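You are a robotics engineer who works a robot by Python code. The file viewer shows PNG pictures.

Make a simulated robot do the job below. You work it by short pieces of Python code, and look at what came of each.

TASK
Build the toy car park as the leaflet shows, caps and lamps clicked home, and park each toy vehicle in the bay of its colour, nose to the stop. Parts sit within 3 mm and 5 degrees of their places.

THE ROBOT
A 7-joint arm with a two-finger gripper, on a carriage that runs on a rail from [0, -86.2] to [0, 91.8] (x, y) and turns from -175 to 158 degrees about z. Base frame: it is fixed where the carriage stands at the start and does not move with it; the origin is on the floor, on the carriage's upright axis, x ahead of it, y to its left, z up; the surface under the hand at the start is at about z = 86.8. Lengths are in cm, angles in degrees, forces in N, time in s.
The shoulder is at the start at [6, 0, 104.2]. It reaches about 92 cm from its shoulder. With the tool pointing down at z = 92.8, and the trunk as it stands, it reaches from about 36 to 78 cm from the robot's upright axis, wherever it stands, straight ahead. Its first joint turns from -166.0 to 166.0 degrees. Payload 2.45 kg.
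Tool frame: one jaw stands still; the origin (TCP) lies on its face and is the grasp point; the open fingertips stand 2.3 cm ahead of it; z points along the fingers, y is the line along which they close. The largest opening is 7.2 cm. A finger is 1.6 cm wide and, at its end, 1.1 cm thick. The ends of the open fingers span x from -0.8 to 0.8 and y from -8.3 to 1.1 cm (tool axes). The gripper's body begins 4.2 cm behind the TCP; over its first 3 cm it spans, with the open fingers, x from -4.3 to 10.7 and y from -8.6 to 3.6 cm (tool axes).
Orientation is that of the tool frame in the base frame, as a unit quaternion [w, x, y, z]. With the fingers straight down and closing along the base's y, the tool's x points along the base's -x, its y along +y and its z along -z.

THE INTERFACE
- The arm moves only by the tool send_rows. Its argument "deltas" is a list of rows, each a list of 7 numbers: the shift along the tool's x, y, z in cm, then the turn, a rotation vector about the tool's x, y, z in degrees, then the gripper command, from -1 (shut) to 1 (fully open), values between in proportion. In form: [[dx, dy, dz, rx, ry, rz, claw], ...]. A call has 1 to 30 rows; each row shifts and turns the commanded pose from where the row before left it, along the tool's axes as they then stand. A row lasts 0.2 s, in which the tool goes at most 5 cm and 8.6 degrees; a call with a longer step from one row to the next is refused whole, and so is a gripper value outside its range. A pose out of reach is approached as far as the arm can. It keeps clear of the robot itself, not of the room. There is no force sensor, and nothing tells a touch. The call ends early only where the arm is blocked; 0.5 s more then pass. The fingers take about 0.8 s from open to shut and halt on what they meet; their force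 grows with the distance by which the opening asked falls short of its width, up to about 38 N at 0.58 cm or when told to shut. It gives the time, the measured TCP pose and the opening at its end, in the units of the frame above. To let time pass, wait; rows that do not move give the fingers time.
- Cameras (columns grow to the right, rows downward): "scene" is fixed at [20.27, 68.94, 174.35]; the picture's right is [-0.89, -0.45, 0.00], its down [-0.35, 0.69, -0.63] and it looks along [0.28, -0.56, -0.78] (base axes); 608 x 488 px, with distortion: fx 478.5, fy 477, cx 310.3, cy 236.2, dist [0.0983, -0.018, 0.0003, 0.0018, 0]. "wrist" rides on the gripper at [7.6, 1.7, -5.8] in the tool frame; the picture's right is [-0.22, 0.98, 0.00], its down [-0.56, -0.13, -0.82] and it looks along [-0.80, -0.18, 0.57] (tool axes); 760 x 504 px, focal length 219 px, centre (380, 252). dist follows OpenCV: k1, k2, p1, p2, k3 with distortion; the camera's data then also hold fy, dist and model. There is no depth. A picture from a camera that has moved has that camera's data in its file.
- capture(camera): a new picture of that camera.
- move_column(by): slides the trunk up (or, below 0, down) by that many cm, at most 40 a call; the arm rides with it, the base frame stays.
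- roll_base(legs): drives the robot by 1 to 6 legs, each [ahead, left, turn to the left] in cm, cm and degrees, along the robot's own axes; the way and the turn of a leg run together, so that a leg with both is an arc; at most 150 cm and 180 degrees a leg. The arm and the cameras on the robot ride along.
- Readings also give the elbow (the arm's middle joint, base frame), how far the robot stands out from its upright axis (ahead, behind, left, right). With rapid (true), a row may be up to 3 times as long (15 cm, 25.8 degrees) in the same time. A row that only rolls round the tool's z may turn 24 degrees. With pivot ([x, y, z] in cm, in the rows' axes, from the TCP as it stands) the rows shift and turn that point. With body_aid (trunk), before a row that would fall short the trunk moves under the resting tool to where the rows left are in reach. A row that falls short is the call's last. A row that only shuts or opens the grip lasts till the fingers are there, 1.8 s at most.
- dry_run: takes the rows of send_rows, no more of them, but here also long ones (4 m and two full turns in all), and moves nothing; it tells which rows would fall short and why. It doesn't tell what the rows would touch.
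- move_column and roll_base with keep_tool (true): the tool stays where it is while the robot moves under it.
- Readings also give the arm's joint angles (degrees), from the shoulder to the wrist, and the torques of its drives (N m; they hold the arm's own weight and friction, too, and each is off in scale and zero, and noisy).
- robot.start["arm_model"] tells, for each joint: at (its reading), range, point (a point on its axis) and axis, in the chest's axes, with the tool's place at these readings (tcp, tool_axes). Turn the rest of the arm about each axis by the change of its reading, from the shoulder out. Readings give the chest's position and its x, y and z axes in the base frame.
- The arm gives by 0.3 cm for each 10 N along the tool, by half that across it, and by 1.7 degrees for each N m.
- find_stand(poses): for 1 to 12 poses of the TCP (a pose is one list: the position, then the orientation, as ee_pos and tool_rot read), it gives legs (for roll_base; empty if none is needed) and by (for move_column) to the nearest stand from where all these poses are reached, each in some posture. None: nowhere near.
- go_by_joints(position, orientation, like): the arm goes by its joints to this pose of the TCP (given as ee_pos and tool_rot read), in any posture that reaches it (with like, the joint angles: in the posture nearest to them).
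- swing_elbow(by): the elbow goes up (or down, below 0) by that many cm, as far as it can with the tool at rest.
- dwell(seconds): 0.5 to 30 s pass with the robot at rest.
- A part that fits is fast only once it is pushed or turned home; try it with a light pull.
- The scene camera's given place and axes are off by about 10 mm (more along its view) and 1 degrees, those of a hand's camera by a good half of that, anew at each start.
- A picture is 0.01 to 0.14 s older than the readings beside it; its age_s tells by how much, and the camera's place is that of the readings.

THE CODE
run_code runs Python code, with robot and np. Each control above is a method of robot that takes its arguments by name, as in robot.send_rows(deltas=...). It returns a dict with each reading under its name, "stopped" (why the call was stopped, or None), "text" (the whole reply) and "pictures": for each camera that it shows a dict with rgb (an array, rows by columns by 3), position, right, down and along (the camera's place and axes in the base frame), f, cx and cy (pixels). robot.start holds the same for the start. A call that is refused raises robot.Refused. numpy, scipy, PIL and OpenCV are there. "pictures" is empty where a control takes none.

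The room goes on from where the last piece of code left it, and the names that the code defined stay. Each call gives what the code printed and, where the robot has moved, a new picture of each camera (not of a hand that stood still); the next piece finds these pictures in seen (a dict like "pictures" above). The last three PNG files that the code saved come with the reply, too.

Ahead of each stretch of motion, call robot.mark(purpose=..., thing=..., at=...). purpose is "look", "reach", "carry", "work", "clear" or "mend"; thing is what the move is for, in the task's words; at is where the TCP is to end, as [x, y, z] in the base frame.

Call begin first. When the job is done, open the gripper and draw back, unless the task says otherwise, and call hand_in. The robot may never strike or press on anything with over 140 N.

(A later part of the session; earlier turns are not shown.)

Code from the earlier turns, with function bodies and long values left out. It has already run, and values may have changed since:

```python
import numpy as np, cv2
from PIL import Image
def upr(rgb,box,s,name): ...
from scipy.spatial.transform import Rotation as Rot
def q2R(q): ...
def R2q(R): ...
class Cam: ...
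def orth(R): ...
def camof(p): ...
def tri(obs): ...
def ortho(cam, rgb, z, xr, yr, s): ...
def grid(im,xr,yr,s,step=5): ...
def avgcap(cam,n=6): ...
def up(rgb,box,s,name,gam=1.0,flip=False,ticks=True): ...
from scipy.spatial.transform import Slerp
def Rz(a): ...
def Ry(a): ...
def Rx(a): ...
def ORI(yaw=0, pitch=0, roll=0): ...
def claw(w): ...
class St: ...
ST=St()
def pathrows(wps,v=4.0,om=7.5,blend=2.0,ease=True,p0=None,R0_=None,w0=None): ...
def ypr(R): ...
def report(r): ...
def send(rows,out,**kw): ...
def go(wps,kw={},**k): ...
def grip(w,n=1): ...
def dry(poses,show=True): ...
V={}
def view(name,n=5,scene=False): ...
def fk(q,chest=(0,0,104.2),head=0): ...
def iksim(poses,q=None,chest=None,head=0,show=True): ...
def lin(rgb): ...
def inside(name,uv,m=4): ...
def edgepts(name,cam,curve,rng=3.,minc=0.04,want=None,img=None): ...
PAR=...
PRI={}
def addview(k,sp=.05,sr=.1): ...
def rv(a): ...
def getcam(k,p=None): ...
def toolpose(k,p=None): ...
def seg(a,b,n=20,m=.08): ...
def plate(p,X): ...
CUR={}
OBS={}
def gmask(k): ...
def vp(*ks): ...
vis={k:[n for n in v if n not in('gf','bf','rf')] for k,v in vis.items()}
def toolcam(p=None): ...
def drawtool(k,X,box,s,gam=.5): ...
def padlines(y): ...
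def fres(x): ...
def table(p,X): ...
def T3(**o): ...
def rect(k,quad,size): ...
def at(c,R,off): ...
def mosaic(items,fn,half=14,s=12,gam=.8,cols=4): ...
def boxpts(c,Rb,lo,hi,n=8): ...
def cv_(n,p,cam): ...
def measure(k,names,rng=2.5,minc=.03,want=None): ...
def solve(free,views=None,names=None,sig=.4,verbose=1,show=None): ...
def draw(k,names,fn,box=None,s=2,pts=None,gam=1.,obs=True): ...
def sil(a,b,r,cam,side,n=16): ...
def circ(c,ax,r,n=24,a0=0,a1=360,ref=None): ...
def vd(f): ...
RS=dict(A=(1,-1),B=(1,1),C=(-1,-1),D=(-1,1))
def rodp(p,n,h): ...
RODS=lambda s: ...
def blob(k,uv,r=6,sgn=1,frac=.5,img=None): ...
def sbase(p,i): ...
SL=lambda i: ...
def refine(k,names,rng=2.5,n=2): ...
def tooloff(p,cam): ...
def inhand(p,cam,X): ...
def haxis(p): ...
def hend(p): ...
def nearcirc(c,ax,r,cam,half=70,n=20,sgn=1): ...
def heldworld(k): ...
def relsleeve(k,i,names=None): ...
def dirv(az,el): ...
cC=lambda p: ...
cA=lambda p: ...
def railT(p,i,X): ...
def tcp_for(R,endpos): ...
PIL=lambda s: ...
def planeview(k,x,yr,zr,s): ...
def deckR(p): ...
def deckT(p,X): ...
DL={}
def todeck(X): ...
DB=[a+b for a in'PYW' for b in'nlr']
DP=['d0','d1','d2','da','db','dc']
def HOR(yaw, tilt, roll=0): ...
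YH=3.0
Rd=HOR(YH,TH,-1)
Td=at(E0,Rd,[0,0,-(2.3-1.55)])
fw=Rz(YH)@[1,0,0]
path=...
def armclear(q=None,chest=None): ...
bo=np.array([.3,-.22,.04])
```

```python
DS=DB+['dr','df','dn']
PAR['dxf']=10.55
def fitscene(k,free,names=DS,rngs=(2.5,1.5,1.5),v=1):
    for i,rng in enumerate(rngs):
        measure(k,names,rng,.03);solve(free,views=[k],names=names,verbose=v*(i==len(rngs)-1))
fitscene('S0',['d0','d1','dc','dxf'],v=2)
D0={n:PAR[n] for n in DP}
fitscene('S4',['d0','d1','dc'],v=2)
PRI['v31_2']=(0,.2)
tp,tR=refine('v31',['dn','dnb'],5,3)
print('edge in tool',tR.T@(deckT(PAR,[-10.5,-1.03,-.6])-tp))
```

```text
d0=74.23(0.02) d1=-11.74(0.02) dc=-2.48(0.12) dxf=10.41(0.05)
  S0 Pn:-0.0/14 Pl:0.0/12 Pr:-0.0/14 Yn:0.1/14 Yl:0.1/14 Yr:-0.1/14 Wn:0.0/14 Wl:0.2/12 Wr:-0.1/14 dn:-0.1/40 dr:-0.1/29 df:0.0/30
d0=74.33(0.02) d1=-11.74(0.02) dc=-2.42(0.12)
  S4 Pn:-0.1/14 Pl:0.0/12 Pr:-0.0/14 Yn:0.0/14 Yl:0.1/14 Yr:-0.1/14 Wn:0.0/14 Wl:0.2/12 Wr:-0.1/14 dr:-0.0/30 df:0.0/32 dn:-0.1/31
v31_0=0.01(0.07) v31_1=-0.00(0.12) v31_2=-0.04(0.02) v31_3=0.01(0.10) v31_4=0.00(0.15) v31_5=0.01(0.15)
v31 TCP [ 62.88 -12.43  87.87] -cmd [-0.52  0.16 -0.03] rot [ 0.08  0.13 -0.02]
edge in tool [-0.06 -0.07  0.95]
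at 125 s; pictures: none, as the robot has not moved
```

```python
Rh=HOR(0,0);dc0=-2.55;rel=YH-dc0
Ct=np.array([0,0,.85]);c0=ST.p+ST.R@Ct
piv=c0+Rz(dc0)@[21,0,0]
def liftpose(phi,th,roll=0):
    c=piv+Rz(dc0)@Ry(phi)@[-21,0,0];R=Rz(dc0)@Ry(th)@Rz(rel)@Rh
    return c-R@Ct,R
wps=[]
for s in(.25,.5,.75,1):
    p,R=liftpose(11*s,19.5-8.5*s)
    if s<.5: R=Slerp([0,1],Rot.from_matrix([Rd,liftpose(5.5,15.25)[1]]))(.5).as_matrix()
    wps.append((p,R,1.5-.5*s,.8))
robot.mark(purpose='work',thing='deck',at=list(wps[-1][0]))
go(wps);view('v32',scene=True);addview('v32',.12,.15)
V['S5']=dict(rgb=V['v32']['scene'])
def setdeck(R,c):
    a=Rot.from_matrix(R).as_euler('ZYX',degrees=True);PAR['dc'],PAR['db'],PAR['da']=a;PAR['d0'],PAR['d1'],PAR['d2']=c
pv=deckT(PAR,[10.5,0,-.6]);Rn=Rz(PAR['dc'])@Ry(11);setdeck(Rn,pv+Rn@[-10.5,0,.6])
draw('S5',DS,'b.png',box=(200,80,400,230),s=6,obs=False);draw('v32',['dn','dnb','dfb','dlb'],'a.png',box=(280,0,560,420),s=3,gam=.6)
```

```text
t 126.2 ee [ 63.43 -12.46  91.66] err [-0.33  0.15 -0.13] rerr [-0.2   0.15  0.13] w 1.01 stop None
   q [-65.6, 66.8, -48.3, 112.7, 40.0, -54.4, -39.6] tq [-0.03, -22.85, -8.95, -2.84, 0.7, -0.94, -0.01] chest [0.0, -37.6, 104.3]
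at 126 s; pictures: scene, wrist, b.png, a.png
```

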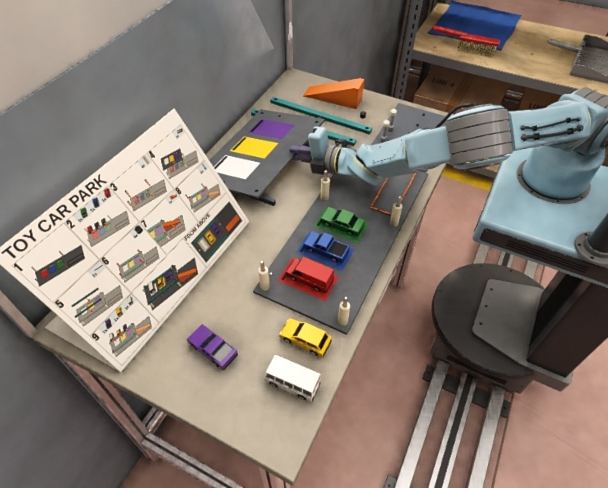

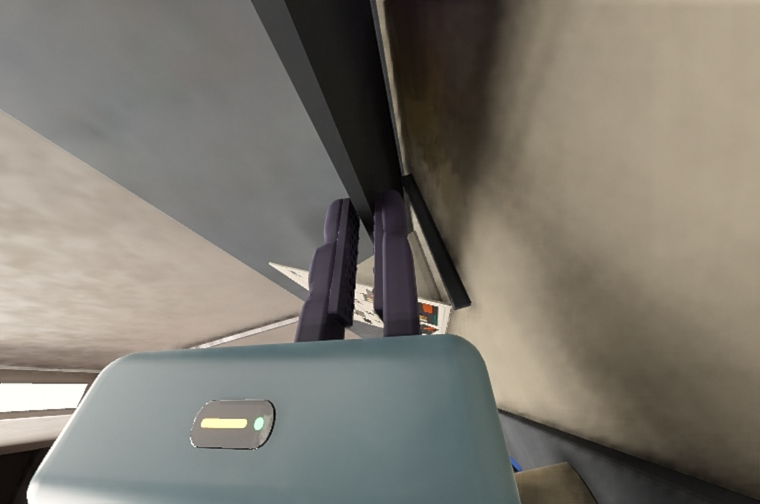

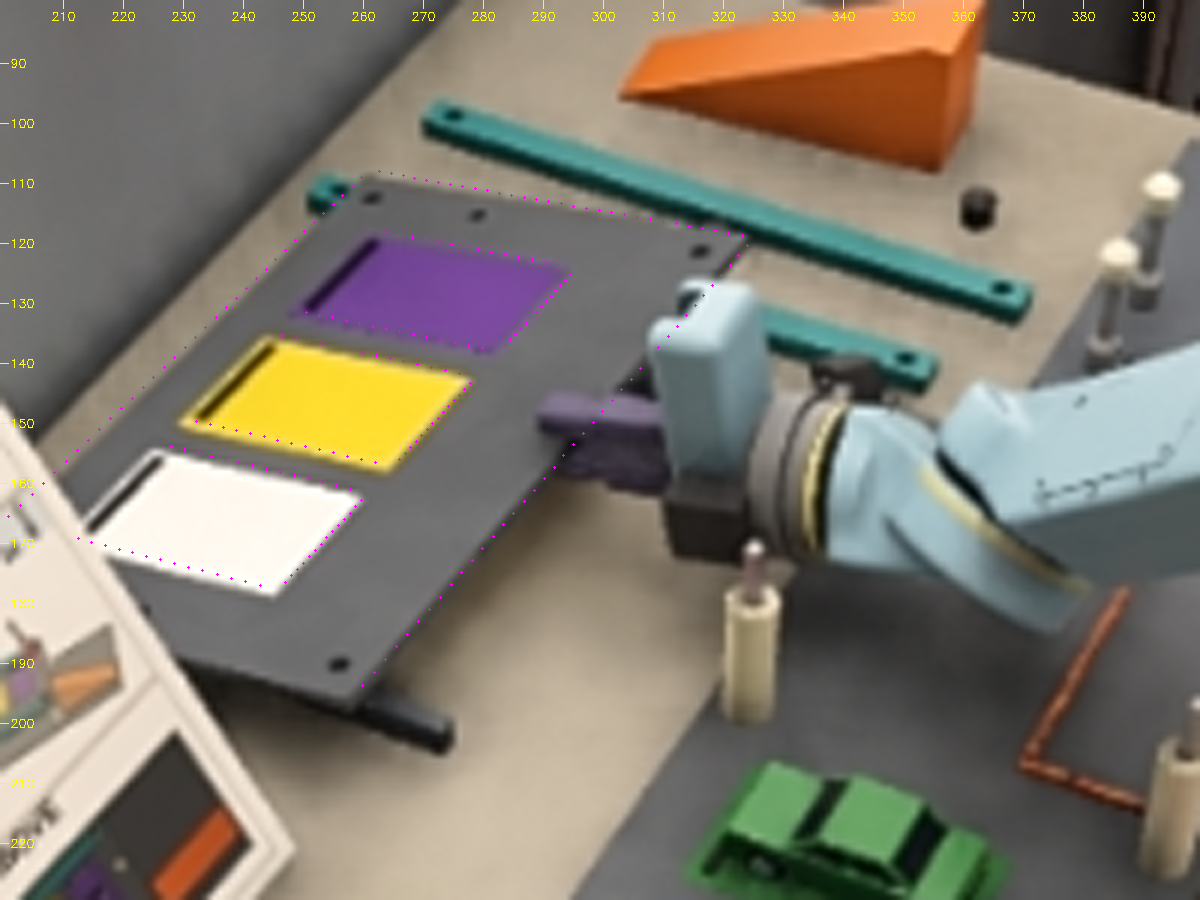

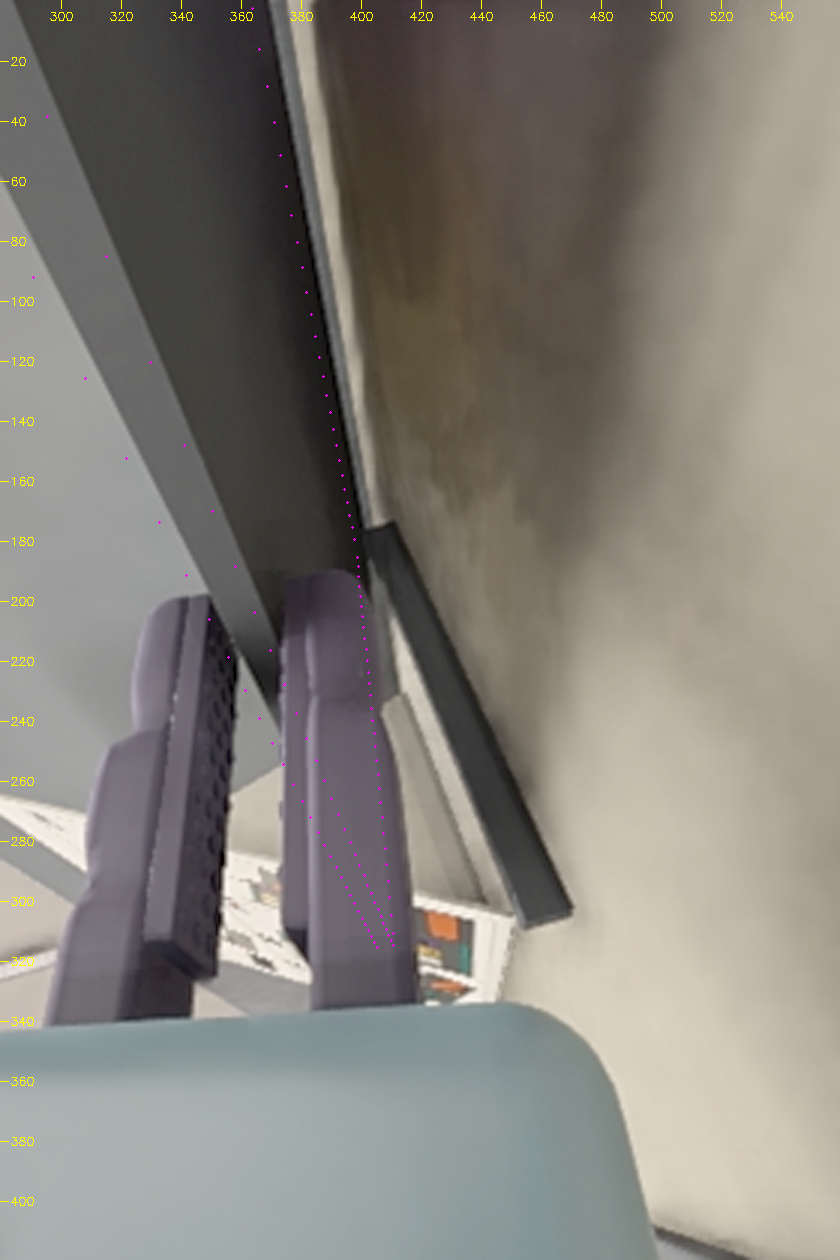

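```python
DW=['dn','dnb','dfb']
for n in('dn','dnb'):
    DL[n+'2']=(lambda p,zz=(n=='dnb'): seg([p['dxn'],-9,-zz*p['dth']],[p['dxn'],1,-zz*p['dth']],40,0));CUR[n+'2']=lambda p,n=n: deckT(p,DL[n+'2'](p))
DW=['dn2','dnb2','dfb'];PAR['dxf']=10.5
def fitdeck(ks,kw,rs=(2.5,2,1.5),rw=(10,4,2.5),ds=DS,dw=DW,extra=[]):
    for i in range(len(rs)):
        measure(ks,ds,rs[i],.03)
        if kw: measure(kw,dw,rw[i],.008)
        solve(DP+extra,views=[ks,kw],names=set(ds+dw),verbose=2*(i==len(rs)-1))
    if kw:
        tp,tR=toolpose(kw);Rrel=Rh@tR.T@deckR(PAR)
        print('edge in tool',tR.T@(deckT(PAR,[-10.5,-1.03,-.6])-tp),'rel yaw,pitch,roll',Rot.from_matrix(Rrel).as_euler('ZYX',degrees=True))
PAR['d2']-=.15;PAR['d0']+=.1
fitdeck('S5','v32')
print('batten',getcam('v32').onz(np.array([[411,173.],[470,303]]),86.03))
draw('v32',DW,'a.png',box=(240,0,520,320),s=3,gam=.6)
```

```text
d0=74.92(0.02) d1=-11.98(0.03) d2=89.67(0.01) da=-0.77(0.07) db=13.25(0.07) dc=-2.54(0.14)
  S5 Pn:-0.1/14 Pl:0.0/12 Pr:0.0/14 Yn:-0.0/14 Yl:0.1/14 Yr:-0.1/14 Wn:-0.1/14 Wl:0.3/14 Wr:-0.1/14 dr:-0.1/24 df:-0.7/30 dn:0.3/34
  v32 dn2:-0.2/27 dnb2:0.1/21 dfb:0.3/22
edge in tool [ 0.23 -0.04  1.15] rel yaw,pitch,roll [-5.68  2.1  -0.65]
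batten [[82.46  0.55 86.03]
 [63.52  0.95 86.03]]
at 126 s; pictures: a.png
```

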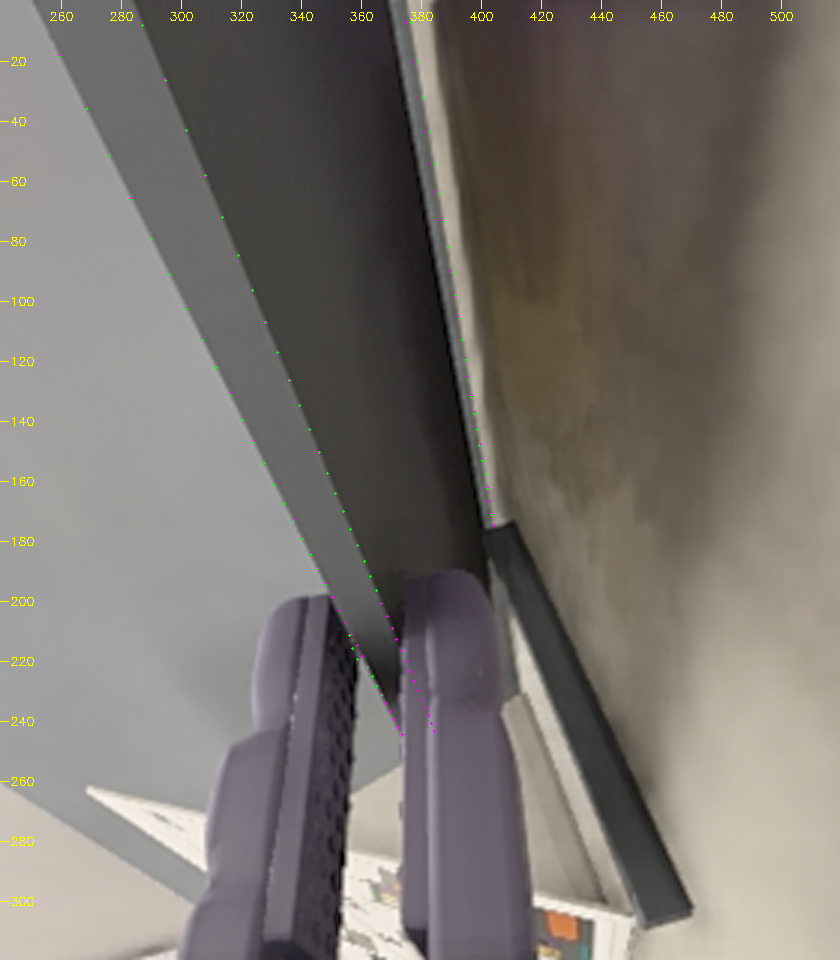

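```python
grip(0)
c=ST.p+ST.R@Ct
R=Rz(dc0)@Ry(6)@Rz(rel)@Rh
robot.mark(purpose='carry',thing='deck',at=[33.3,7.3,93.0])
go([(c+[0,0,1.2]-R@Ct,R,None,.5)],om=2);view('v33',scene=True);addview('v33',.12,.15)
V['S6']=dict(rgb=V['v33']['scene'])
Image.fromarray(np.hstack([up(V['v33']['rgb'],(240,0,520,320),3,None,gam=.6),up(V['S6']['rgb'],(200,70,360,230),6,None)])).save('a.png')
```

```text
t 127.0 ee [ 63.44 -12.46  91.71] err [-0.32  0.15 -0.08] rerr [-0.24  0.44  0.31] w 0.61 stop None
   q [-65.5, 66.5, -48.3, 112.7, 39.6, -54.1, -39.8] tq [-0.04, -24.12, -9.18, -2.92, 0.78, -0.98, -0.02] chest [0.01, -37.6, 104.31]
t 128.5 ee [ 63.48 -12.6   92.75] err [-0.27  0.01 -0.17] rerr [0.14 0.44 0.09] w 0.61 stop None
   q [-66.9, 68.4, -50.0, 113.1, 44.6, -58.5, -38.5] tq [-0.49, -24.31, -9.93, -2.53, 0.88, -1.1, -0.11] chest [0.01, -37.6, 104.31]
at 128 s; pictures: scene, wrist, a.png
```

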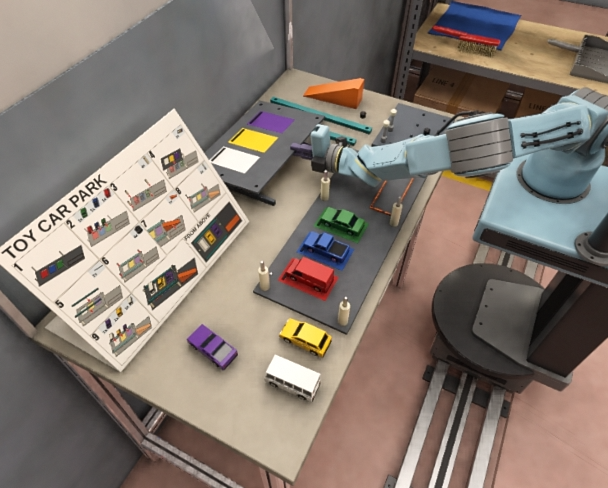

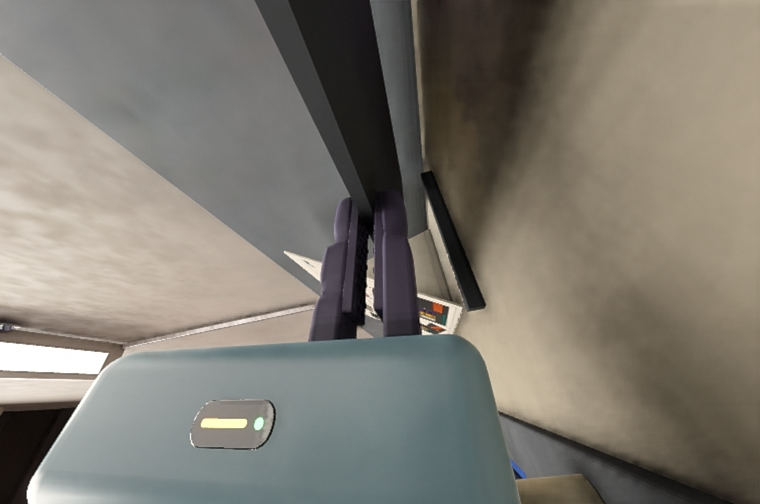

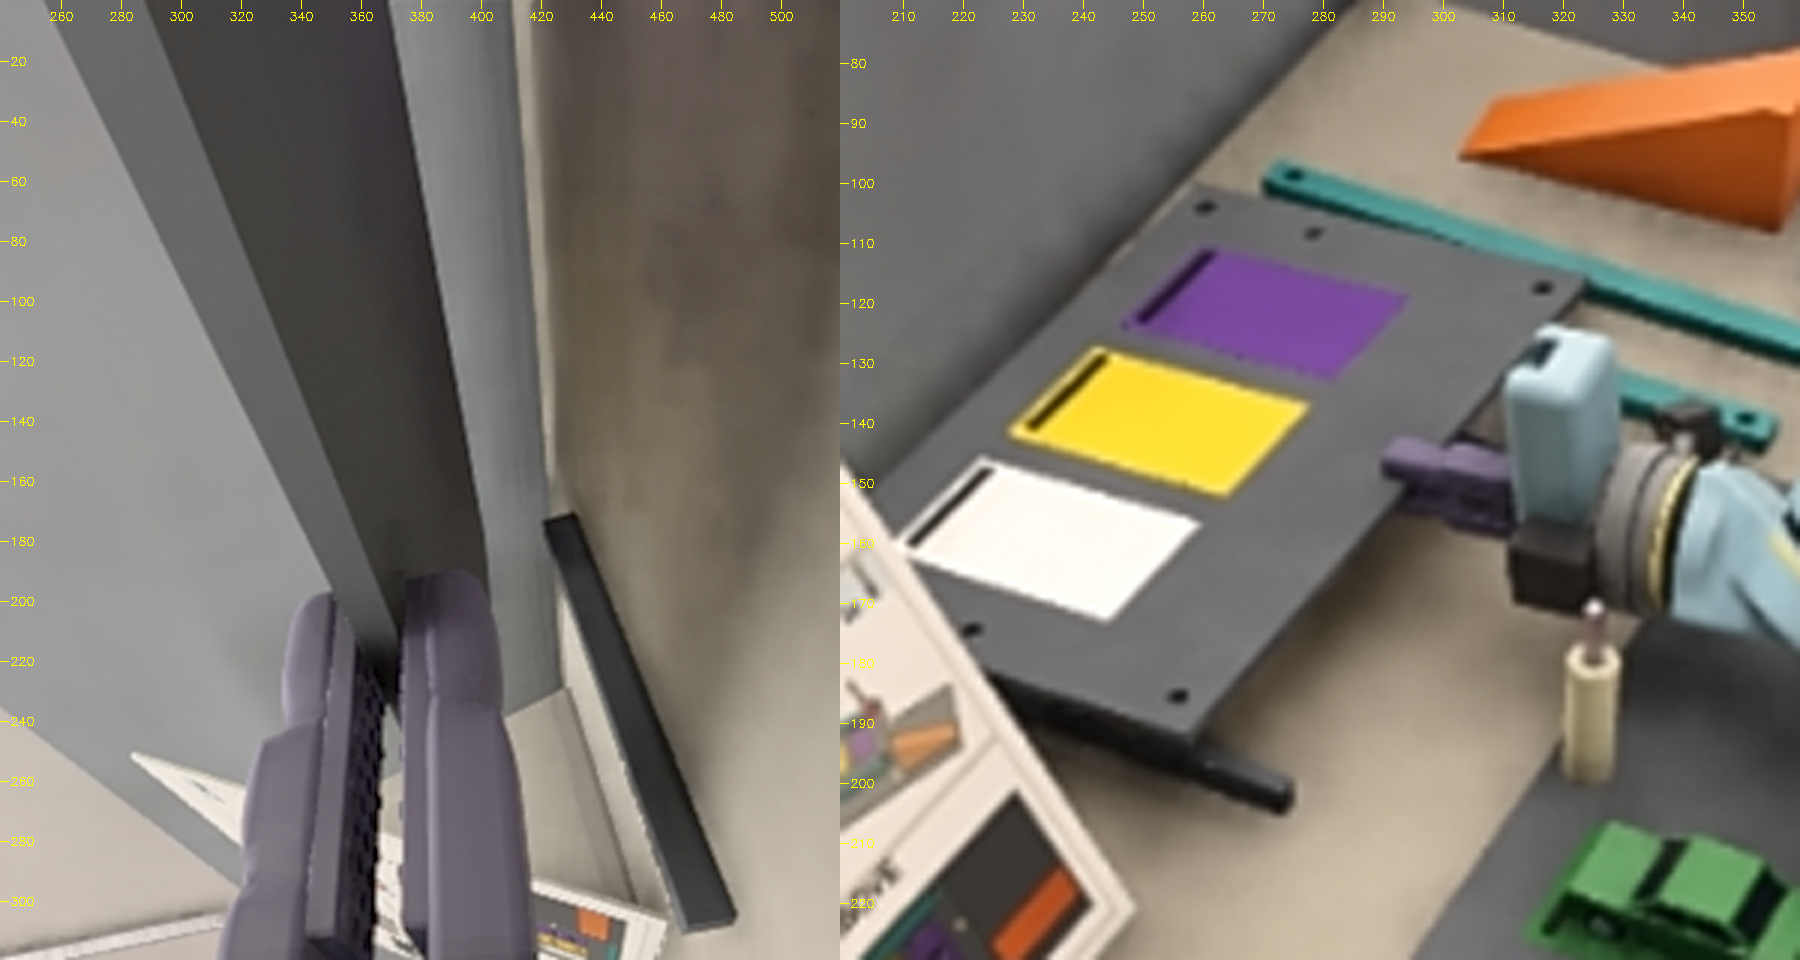

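```python
def predictdeck(k,e,ang):
    tp,tR=toolpose(k);Rn=tR@Rh.T@Rot.from_euler('ZYX',ang,degrees=True).as_matrix();setdeck(Rn,tp+tR@e-Rn@[-10.5,-1.03,-.6])
predictdeck('v33',[.2,-.02,1.15],[-5.6,1.0,0])
fitdeck('S6','v33',rw=(8,4,2.5),ds=DB+['dr','dl','dn'])
Image.fromarray(np.hstack([draw('v33',DW,None,box=(240,0,520,320),s=3,gam=.6),draw('S6',DB+['dr','dl','dn','df'],None,box=(200,70,360,230),s=6)])).save('a.png')
```

```text
d0=75.01(0.02) d1=-11.86(0.02) d2=91.88(0.01) da=-0.23(0.06) db=7.18(0.05) dc=-2.51(0.11)
  S6 Pn:-0.0/14 Pl:-0.0/13 Pr:-0.0/14 Yn:0.1/14 Yl:0.1/14 Yr:-0.2/14 Wn:0.0/14 Wl:0.1/13 Wr:-0.2/14 dr:0.0/25 dl:0.1/17 dn:-0.0/34
  v33 dn2:0.0/23 dnb2:-0.1/20 dfb:-0.0/24
edge in tool [0.05 0.02 1.1 ] rel yaw,pitch,roll [-5.63  0.81 -0.31]
at 128 s; pictures: a.png
```

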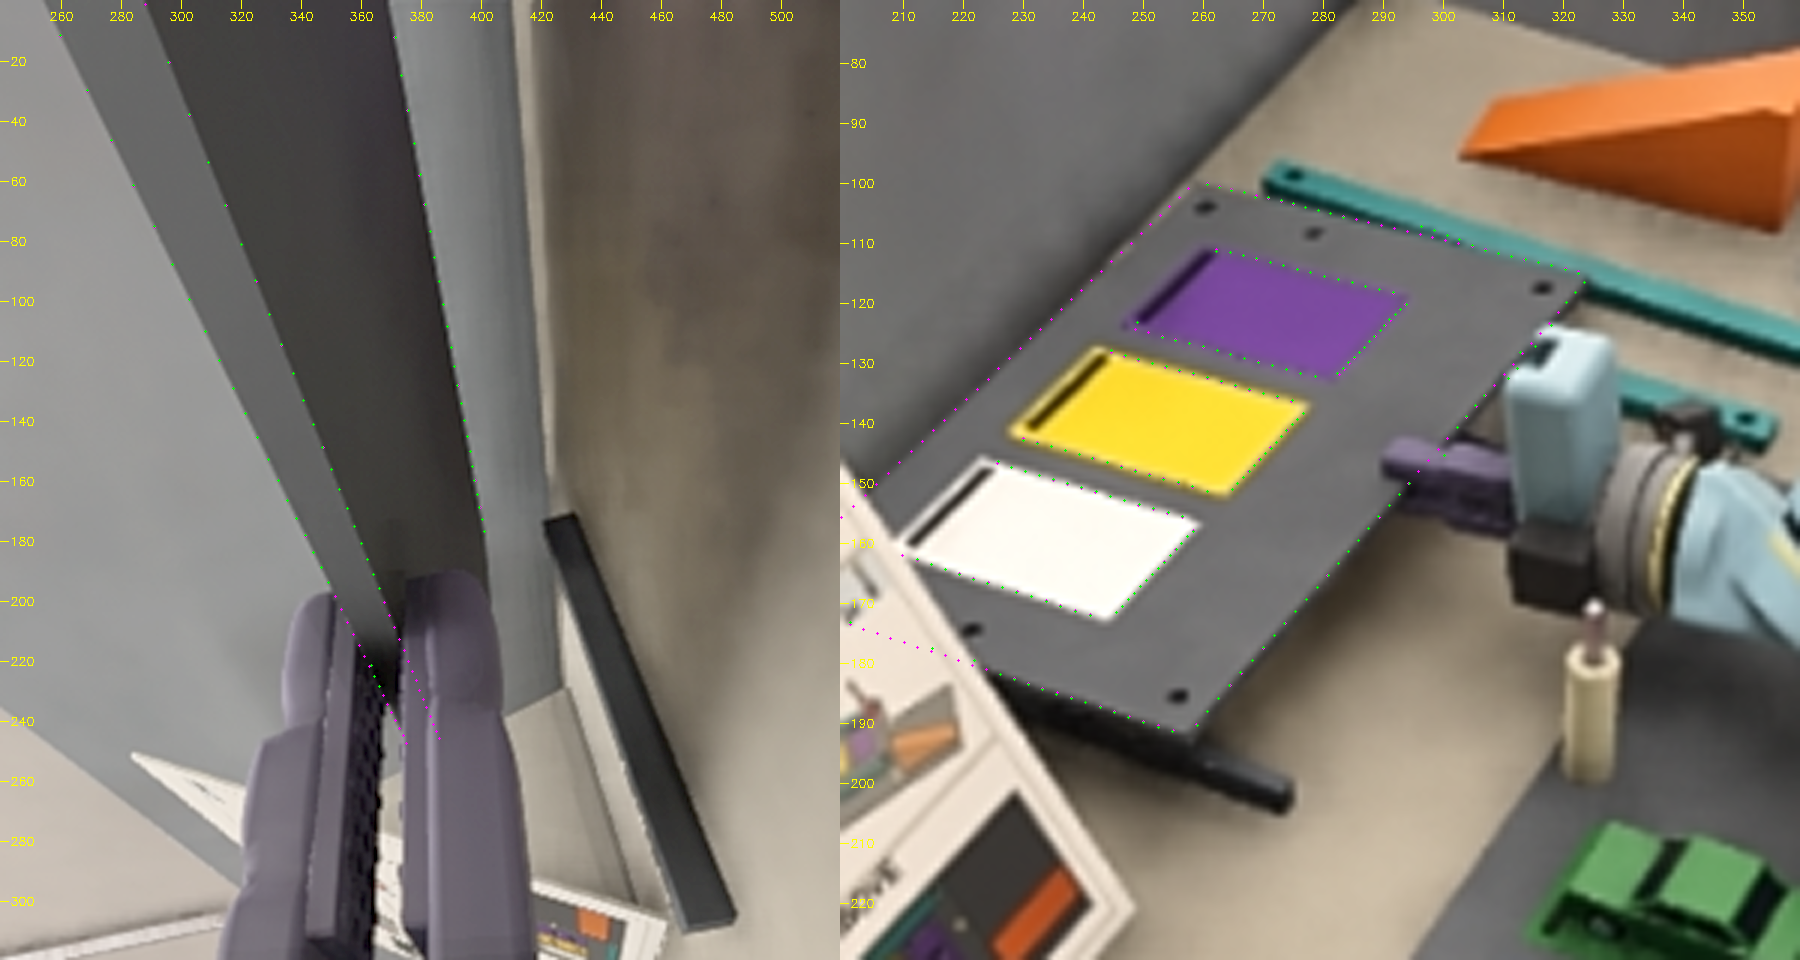

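```python
def holdrel():
    return ST.R.T@deckR(PAR),ST.R.T@(np.array([PAR['d0'],PAR['d1'],PAR['d2']])-ST.p)
RD_,PD_=holdrel()
def cmd_for_deck(c,R):
    Rt=R@RD_.T;return np.array(c,float)-Rt@PD_,Rt
CEN=plate(PAR,[PAR['rx'],PAR['ry'],0]);Rfin=Rz(PAR['pyaw']);print(CEN)
path=[cmd_for_deck([74.8,-11.9,97],Rz(-2.5)@Ry(2)),cmd_for_deck([72,-11.8,101.6],Rz(-2.3)),cmd_for_deck([55,-10.3,101.8],Rz(-1)),cmd_for_deck([CEN[0],CEN[1]-1,101.3],Rfin),cmd_for_deck([CEN[0],CEN[1],100],Rfin),cmd_for_deck([CEN[0],CEN[1],97.5],Rfin)]
dry(path)
for q in iksim(path): armclear(q)
go([(p,R,None,v) for (p,R),v in zip(path,(1.8,2.2,3,3,2,1.2))],om=3,blend=3);view('v34',8,scene=True);addview('v34',.12,.15)
V['S7']=dict(rgb=V['v34']['scene'])
predictdeck('v34',[.05,.02,1.1],[-5.63,.8,-.3])
draw('S7',DB+['dr','dl','dn','df','dhA','dhB','dhC','dhD'],'a.png',box=(230,130,430,330),s=6);draw('v34',DW+['dlb','dhBb']+PIL('BD')+['tipB','tipD'],'b.png',box=(240,0,600,340),s=3.5,gam=.6)
```

```text
[44.45  8.28 86.81]
every row is in reach
[ 63.49 -12.65  97.01] [ 93.   0. -89.] q [-69.  67. -53. 114.  47. -61. -39.] elb [ 23.  -3. 118.] err 0.0 
[ 60.7  -12.59 101.22] [ 93.   0. -91.] q [-73.  62. -56. 120.  47. -63. -40.] elb [ 20.  -3. 122.] err 0.0 
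[ 43.72 -11.34 101.42] [ 95.   0. -91.] q [-96.  58. -57. 142.  62. -70. -37.] elb [  5.  -2. 124.] err 0.0 
[ 33.19   6.03 100.92] [ 96.   0. -91.] q [-117.   61.  -54.  121.   98.  -52.  -81.] elb [ -8.  -4. 122.] err 0.0 
[33.19  7.03 99.62] [ 96.   0. -91.] q [-116.   63.  -53.  119.  100.  -52.  -82.] elb [ -8.  -3. 121.] err 0.0 
[33.19  7.03 97.12] [ 96.   0. -91.] q [-116.   66.  -52.  118.  101.  -52.  -79.] elb [ -8.  -2. 119.] err 0.0 
A 11.1 B 37.0 C 9.3 D 33.4 elbow [ 22.65  -3.07 118.21] wrist [ 45.36 -13.6   97.26]
A 14.1 B 38.3 C 10.7 D 35.0 elbow [ 19.62  -3.28 121.61] wrist [ 42.57 -13.6  100.83]
A 29.1 B 45.5 C 13.0 D 37.2 elbow [  5.19  -1.94 124.06] wrist [ 25.62 -12.77 101.03]
A 40.0 B 42.8 C 23.4 D 27.9 elbow [ -7.9   -3.73 122.24] wrist [ 15.12   4.27 100.53]
A 40.2 B 42.3 C 23.6 D 27.1 elbow [ -7.79  -3.03 120.95] wrist [15.12  5.27 99.23]
A 40.0 B 42.1 C 23.4 D 26.8 elbow [ -7.88  -2.07 118.7 ] wrist [15.12  5.27 96.73]
t 133.9 ee [32.96  7.04 97.11] err [-0.23  0.01 -0.01] rerr [-0.01  0.1   0.22] w 0.61 stop None
   q [-103.8, 55.8, -33.8, 118.7, 101.9, -73.4, -74.9] tq [-0.11, -22.8, -6.9, -2.83, -0.17, -1.75, -0.03] chest [0.0, -37.6, 104.33]
at 134 s; pictures: scene, wrist, a.png, b.png
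```

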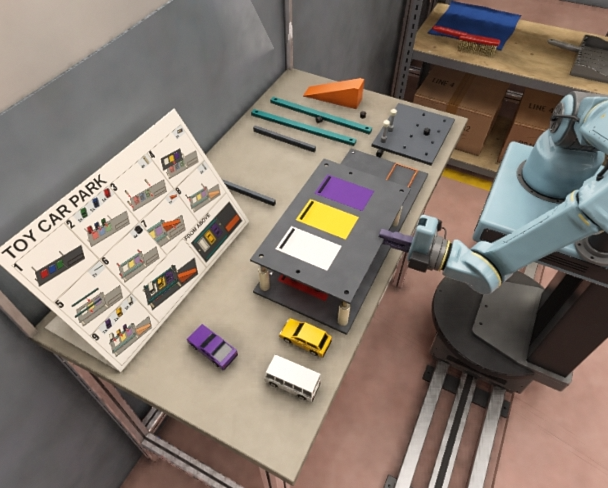

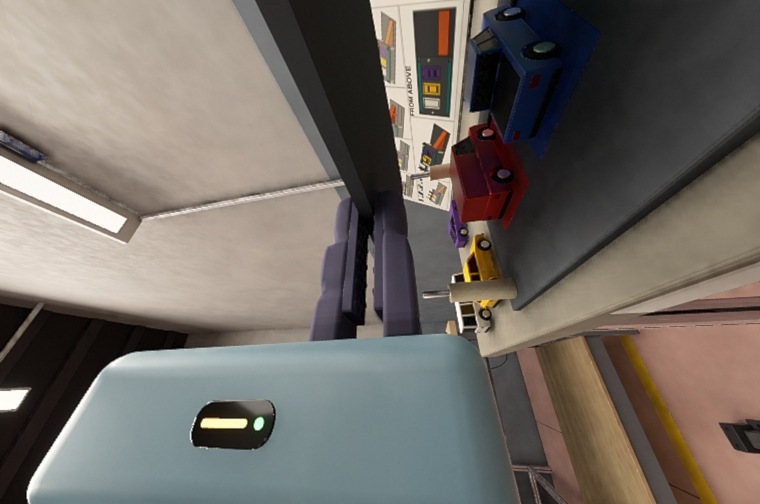

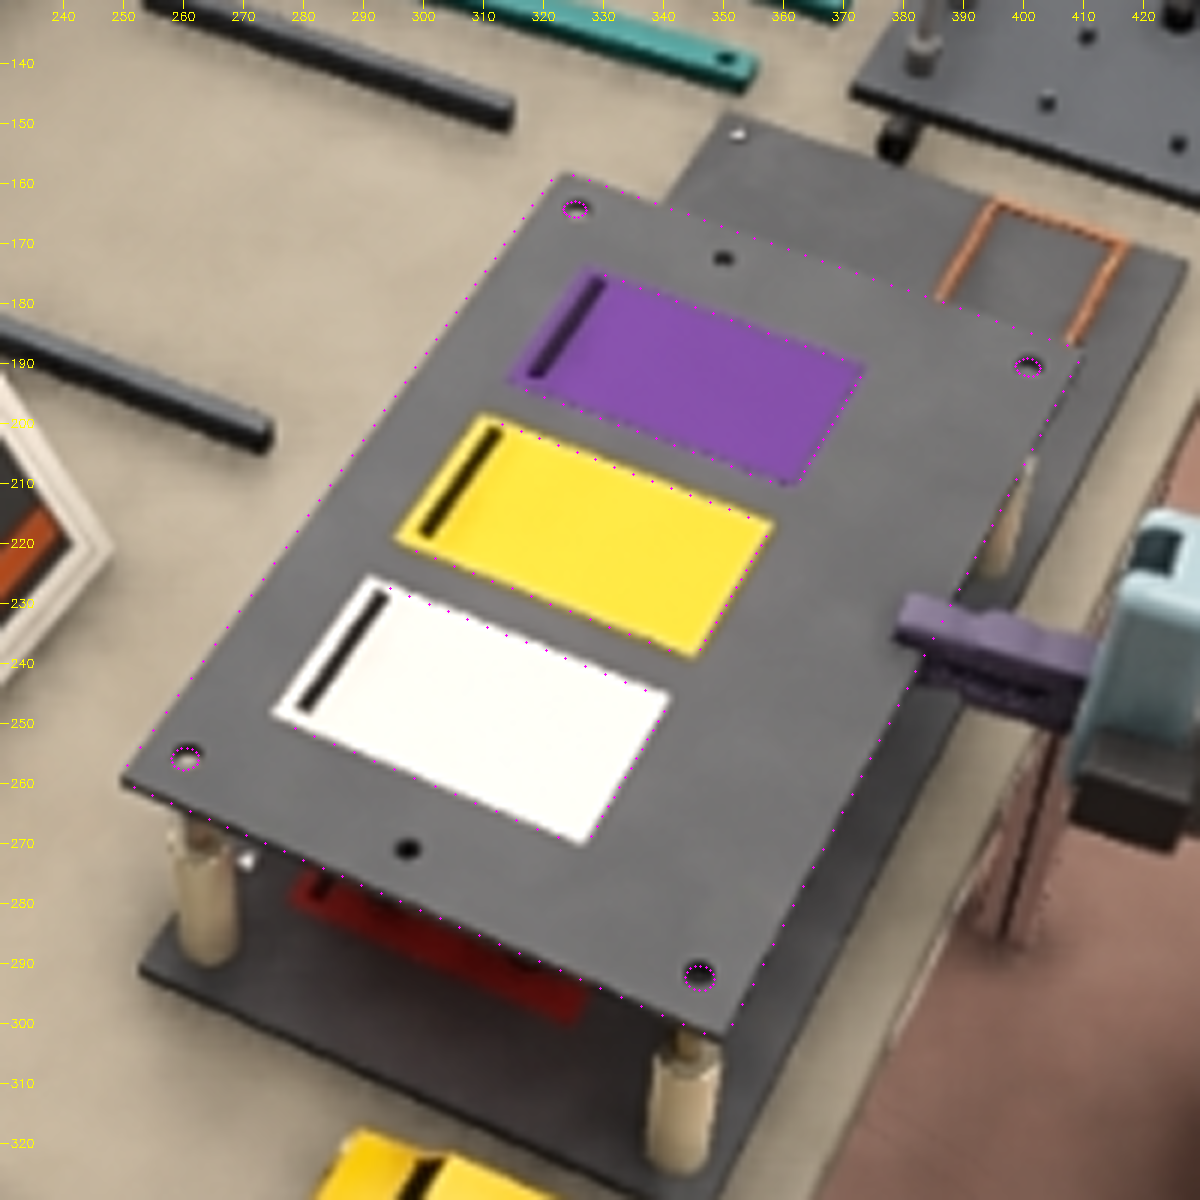

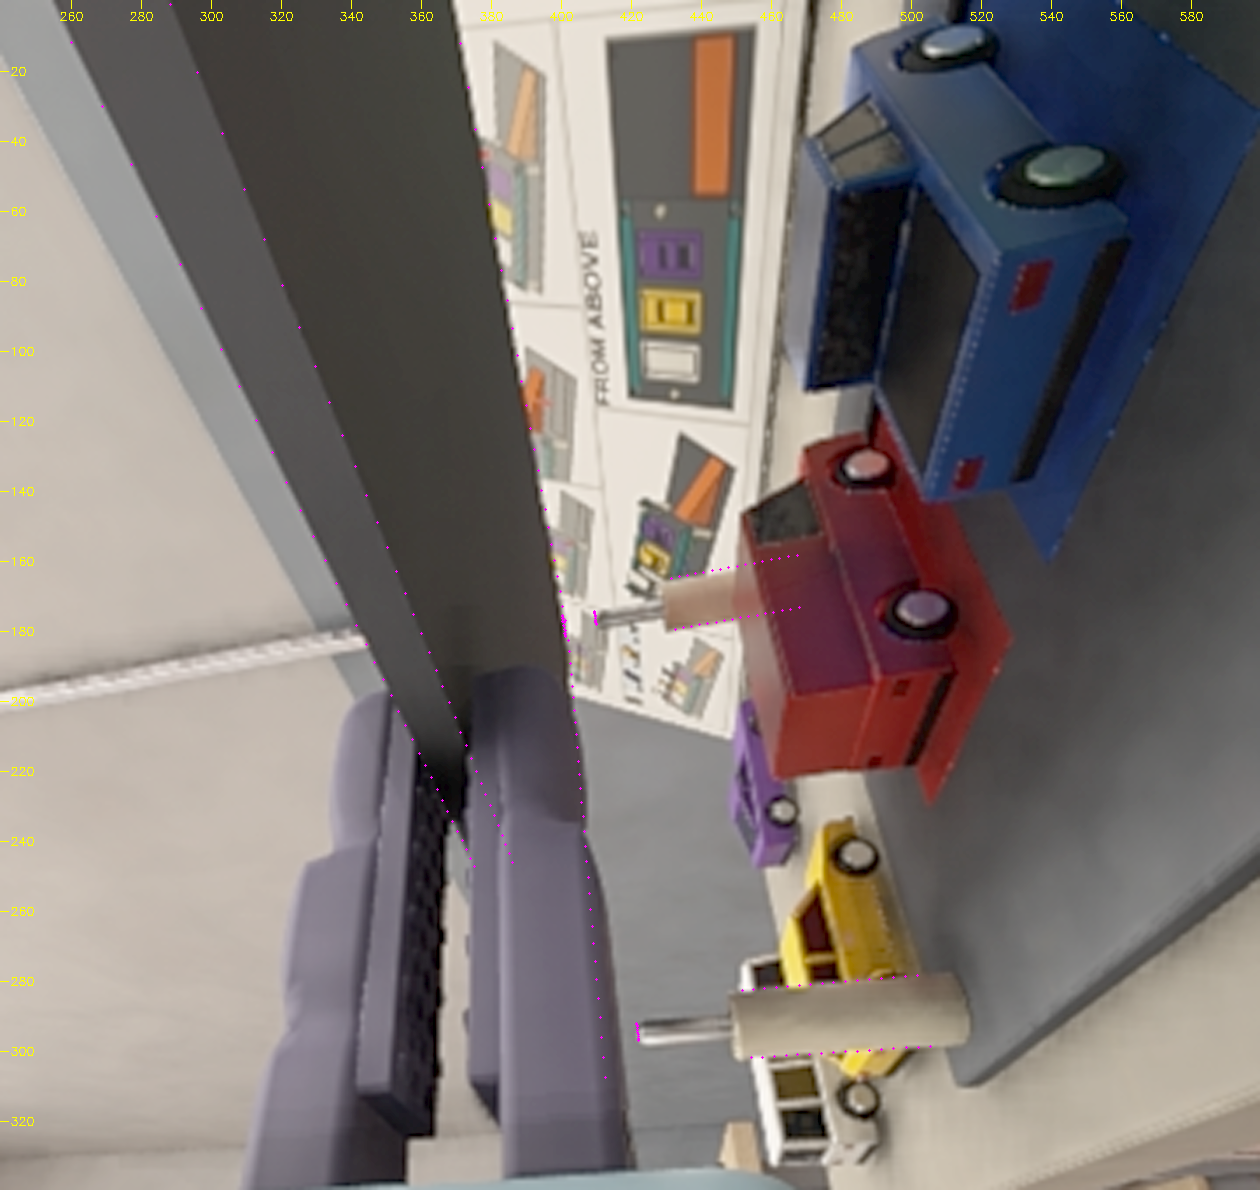

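```python
refine('v34',PIL('D')+['tipD','upD0','upD1','upB0','upB1','rn','bn','pn'],3,3)
for n in RS:
    u=getcam('S0').proj(rodp(PAR,n,8.88));print(n,blob('S0',u,4,frac=.6)-u)
print('scene resid',[(n,np.median(((getcam('S0').proj(cv_(n,PAR,getcam('S0'))[OBS['S0',n][2]])-OBS['S0',n][0])*OBS['S0',n][1]).sum(1)).round(2)) for n in vis['S0'] if ('S0',n) in OBS])
DS2=DB+['dr','dn','df','Pf','Yf','Wf'][:3]
def holes():
    for n in RS: print(n,(deckT(PAR,[9*RS[n][0],14.5*RS[n][1],-.6])-rodp(PAR,n,8.92)),end='  ')
    print()
fitdeck('S7','v34',rw=(4,3,2),ds=DS2);holes()
mosaic([('S7',getcam('S7').proj(deckT(PAR,[9*RS[n][0],14.5*RS[n][1],0]))) for n in RS]+[('S0',getcam('S0').proj(rodp(PAR,n,8.9))) for n in RS],'a.png',half=7,s=26)
```

```text
v34_0=-0.04(0.03) v34_1=-0.16(0.06) v34_2=0.17(0.05) v34_3=0.10(0.11) v34_4=0.12(0.11) v34_5=-0.07(0.08)
v34 TCP [32.86  7.1  97.17] -cmd [-0.33  0.07  0.05] rot [-0.01  0.16  0.22]
A [-0.19 -0.28]
B [ 0.13 -0.05]
C [-0.4 -0.4]
D [-0.14 -0.16]
scene resid [('gn', np.float64(-0.03)), ('gl', np.float64(0.03)), ('gr', np.float64(-0.05)), ('bn', np.float64(-0.12)), ('bl', np.float64(-0.04)), ('br', np.float64(-0.06)), ('rn', np.float64(-0.1)), ('rl', np.float64(-0.04)), ('rr', np.float64(-0.05)), ('pf', np.float64(-0.08)), ('pnb', np.float64(0.23)), ('plb', np.float64(0.18)), ('pr', np.float64(0.27)), ('tn', np.float64(-0.03)), ('tr', np.float64(-0.08)), ('rodA0', np.float64(0.04)), ('rodA1', np.float64(-0.12)), ('rodB0', np.float64(-0.07)), ('rodB1', np.float64(-0.07))]
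d0=44.46(0.01) d1=8.39(0.02) d2=97.81(0.01) da=0.09(0.08) db=-0.09(0.05) dc=0.13(0.09)
  S7 Pn:-0.1/14 Pl:-0.0/13 Pr:-0.0/14 Yn:-0.0/14 Yl:0.1/14 Yr:-0.1/13 Wn:-0.0/14 Wl:0.1/14 Wr:-0.1/14 dr:0.0/21 dn:-0.2/38 df:0.4/40
  v34 dfb:-0.1/24 dnb2:0.0/3
edge in tool [-0.12  0.    1.13] rel yaw,pitch,roll [-5.66  0.93 -0.14]
A [0.04 0.12 1.47]  B [-0.    0.11  1.52]  C [0.04 0.1  1.44]  D [0.   0.09 1.49]
at 134 s; pictures: a.png
```

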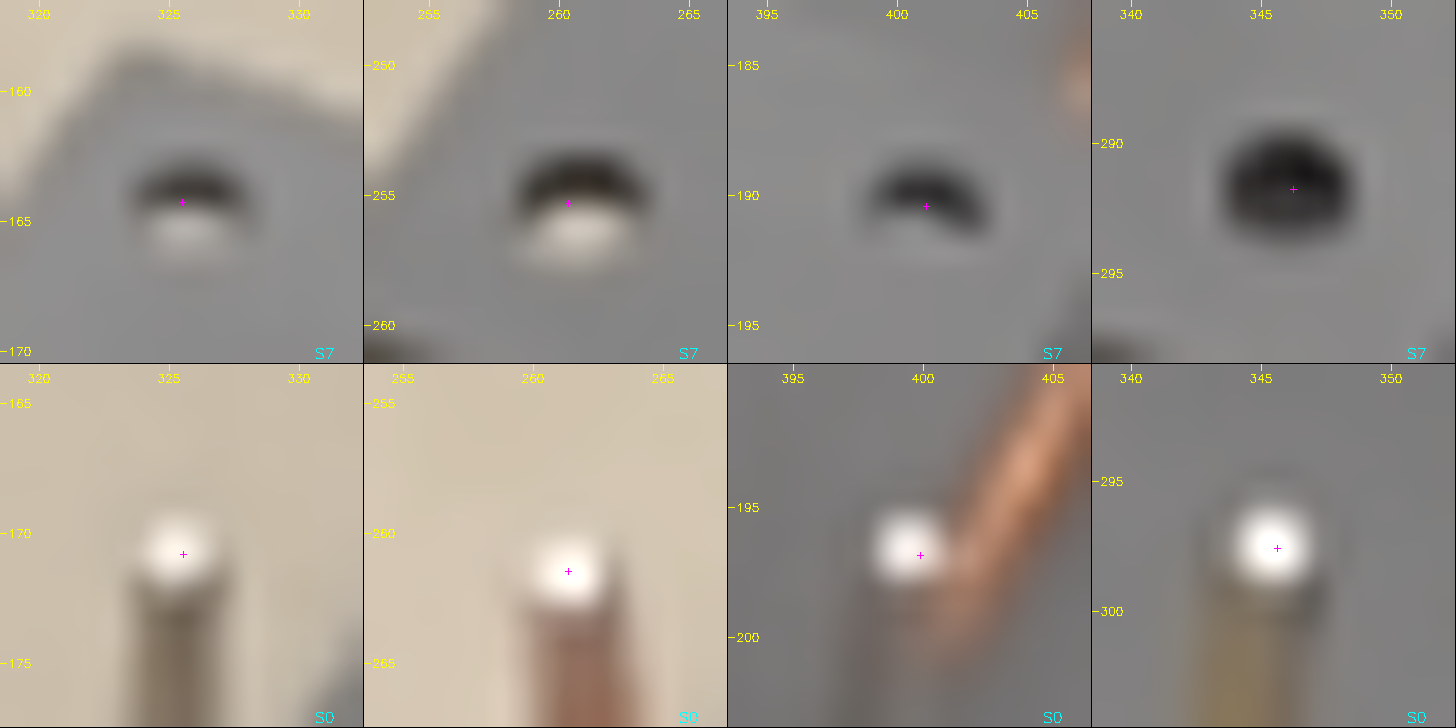

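```python
def geomask(k):
    m=np.zeros((504,760),np.uint8);w=V[k]['w']
    cv2.fillPoly(m,[np.array([(20,504),(100,358),(375,333),(370,190),(405,186),(424,330),(485,338),(522,504)])],1)
    X=boxpts(np.zeros(3),np.eye(3),(-.8,-w-1.5,-4.2),(.8,-w-.05,2.3),2)
    cv2.fillConvexPoly(m,cv2.convexHull(toolcam().proj(X).astype(np.int32)),1)
    V[k]['mask']=cv2.dilate(m,np.ones((7,7),np.uint8))
geomask('v34')
refine('v34',PIL('D')+['tipD','upD0','upD1','upB0','upB1','rn','bn','pn'],2.5,3)
fitdeck('S7','v34',rw=(4,3,2),ds=DS2);holes()
draw('v34',DW+vis['v34'],'b.png',box=(340,130,560,330),s=6,gam=.6)
```

```text
v34_0=-0.04(0.03) v34_1=-0.16(0.06) v34_2=0.17(0.05) v34_3=0.12(0.10) v34_4=0.13(0.10) v34_5=-0.07(0.08)
v34 TCP [32.86  7.1  97.18] -cmd [-0.33  0.07  0.06] rot [0.01 0.18 0.21]
d0=44.47(0.01) d1=8.39(0.02) d2=97.81(0.01) da=0.09(0.06) db=-0.09(0.05) dc=0.14(0.08)
  S7 Pn:-0.0/14 Pl:-0.0/13 Pr:-0.0/14 Yn:-0.0/14 Yl:0.1/14 Yr:-0.1/13 Wn:-0.0/14 Wl:0.1/14 Wr:-0.1/14 dr:0.0/22 dn:-0.2/37 df:0.5/40
  v34 dfb:-0.1/24 dnb2:-0.0/20 dn2:0.1/20
edge in tool [-0.12  0.01  1.13] rel yaw,pitch,roll [-5.64  0.91 -0.16]
A [0.04 0.13 1.47]  B [-0.    0.11  1.52]  C [0.04 0.1  1.45]  D [0.   0.09 1.49]
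at 134 s; pictures: b.png
```

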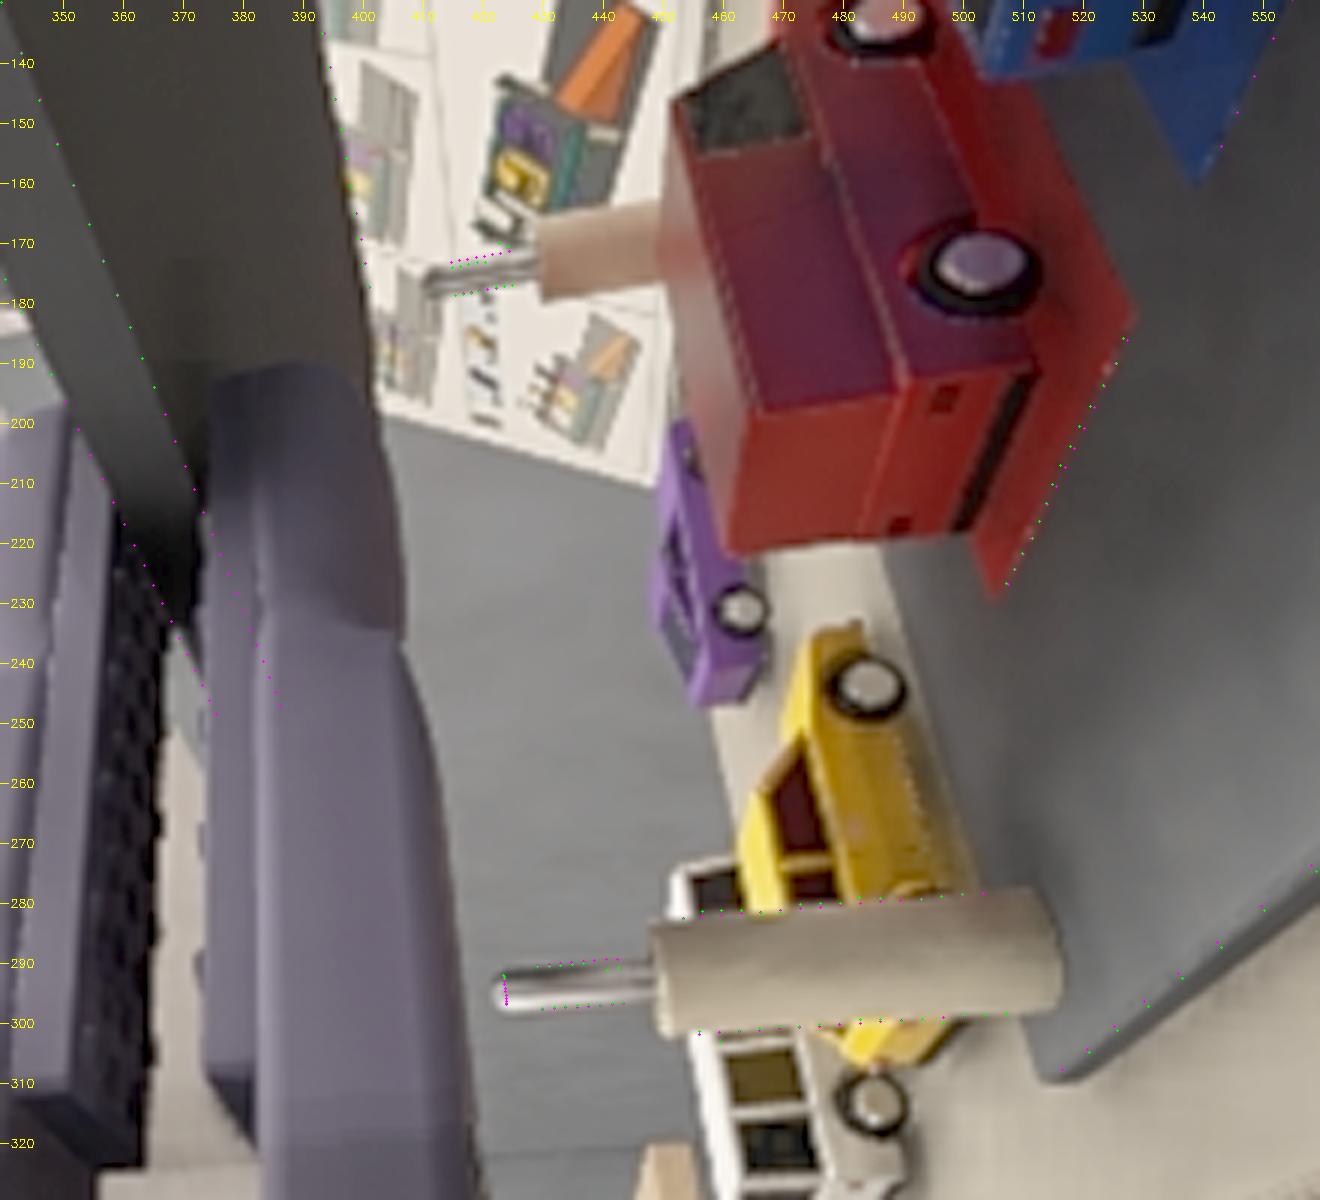

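```python
for n in RS:
    CUR['ptop'+n]=vd(lambda p,cam,n=n: nearcirc(rodp(p,n,6.2),[0,0,1],1.0,cam,60,12))
    CUR['pbot'+n]=vd(lambda p,cam,n=n: nearcirc(rodp(p,n,0),[0,0,1],1.0,cam,60,12))
for key in list(OBS):
    if key[0]=='v34' and key[1] not in DW: del OBS[key]
PAR['v34_2']=0
NV=PIL('D')+['tipD','upD0','upD1','upB1','rn','bn','pbotD','tipB']
refine('v34',NV,2.5,3)
solve(vp('v34'),views=['v34'],names=NV,verbose=2)
fitdeck('S7','v34',rw=(7,3,2),ds=DS2);holes()
draw('v34',DW+vis['v34']+['ptopD','ptopB'],'b.png',box=(340,130,560,330),s=6,gam=.6)
```

```text
v34_0=-0.10(0.04) v34_1=-0.38(0.06) v34_2=0.22(0.05) v34_3=-0.12(0.11) v34_4=0.17(0.08) v34_5=-0.04(0.10)
v34 TCP [32.8   6.89 97.19] -cmd [-0.39 -0.15  0.07] rot [-0.24  0.22  0.24]
v34_0=-0.10(0.04) v34_1=-0.38(0.06) v34_2=0.22(0.05) v34_3=-0.13(0.11) v34_4=0.17(0.08) v34_5=-0.04(0.10)
  v34 pilD0:-0.1/15 pilD1:-0.7/14 tipD:0.6/3 upD0:-0.2/8 upD1:0.2/7 upB1:0.1/6 rn:0.5/14 pbotD:0.2/12 tipB:-0.6/10
d0=44.46(0.01) d1=8.40(0.02) d2=97.82(0.01) da=-0.03(0.06) db=0.03(0.06) dc=0.04(0.08)
  S7 Pn:-0.1/14 Pl:-0.0/13 Pr:0.0/14 Yn:-0.0/14 Yl:0.1/14 Yr:-0.1/13 Wn:0.0/14 Wl:0.0/14 Wr:-0.1/14 dr:0.1/21 dn:-0.2/38 df:0.4/40
  v34 dfb:-0.1/24 dnb2:0.0/21 dn2:0.0/19
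edge in tool [-0.36 -0.02  1.2 ] rel yaw,pitch,roll [-5.77  0.99 -0.04]
A [0.01 0.12 1.49]  B [0.01 0.11 1.48]  C [0.01 0.13 1.5 ]  D [0.02 0.11 1.49]
at 134 s; pictures: b.png
```

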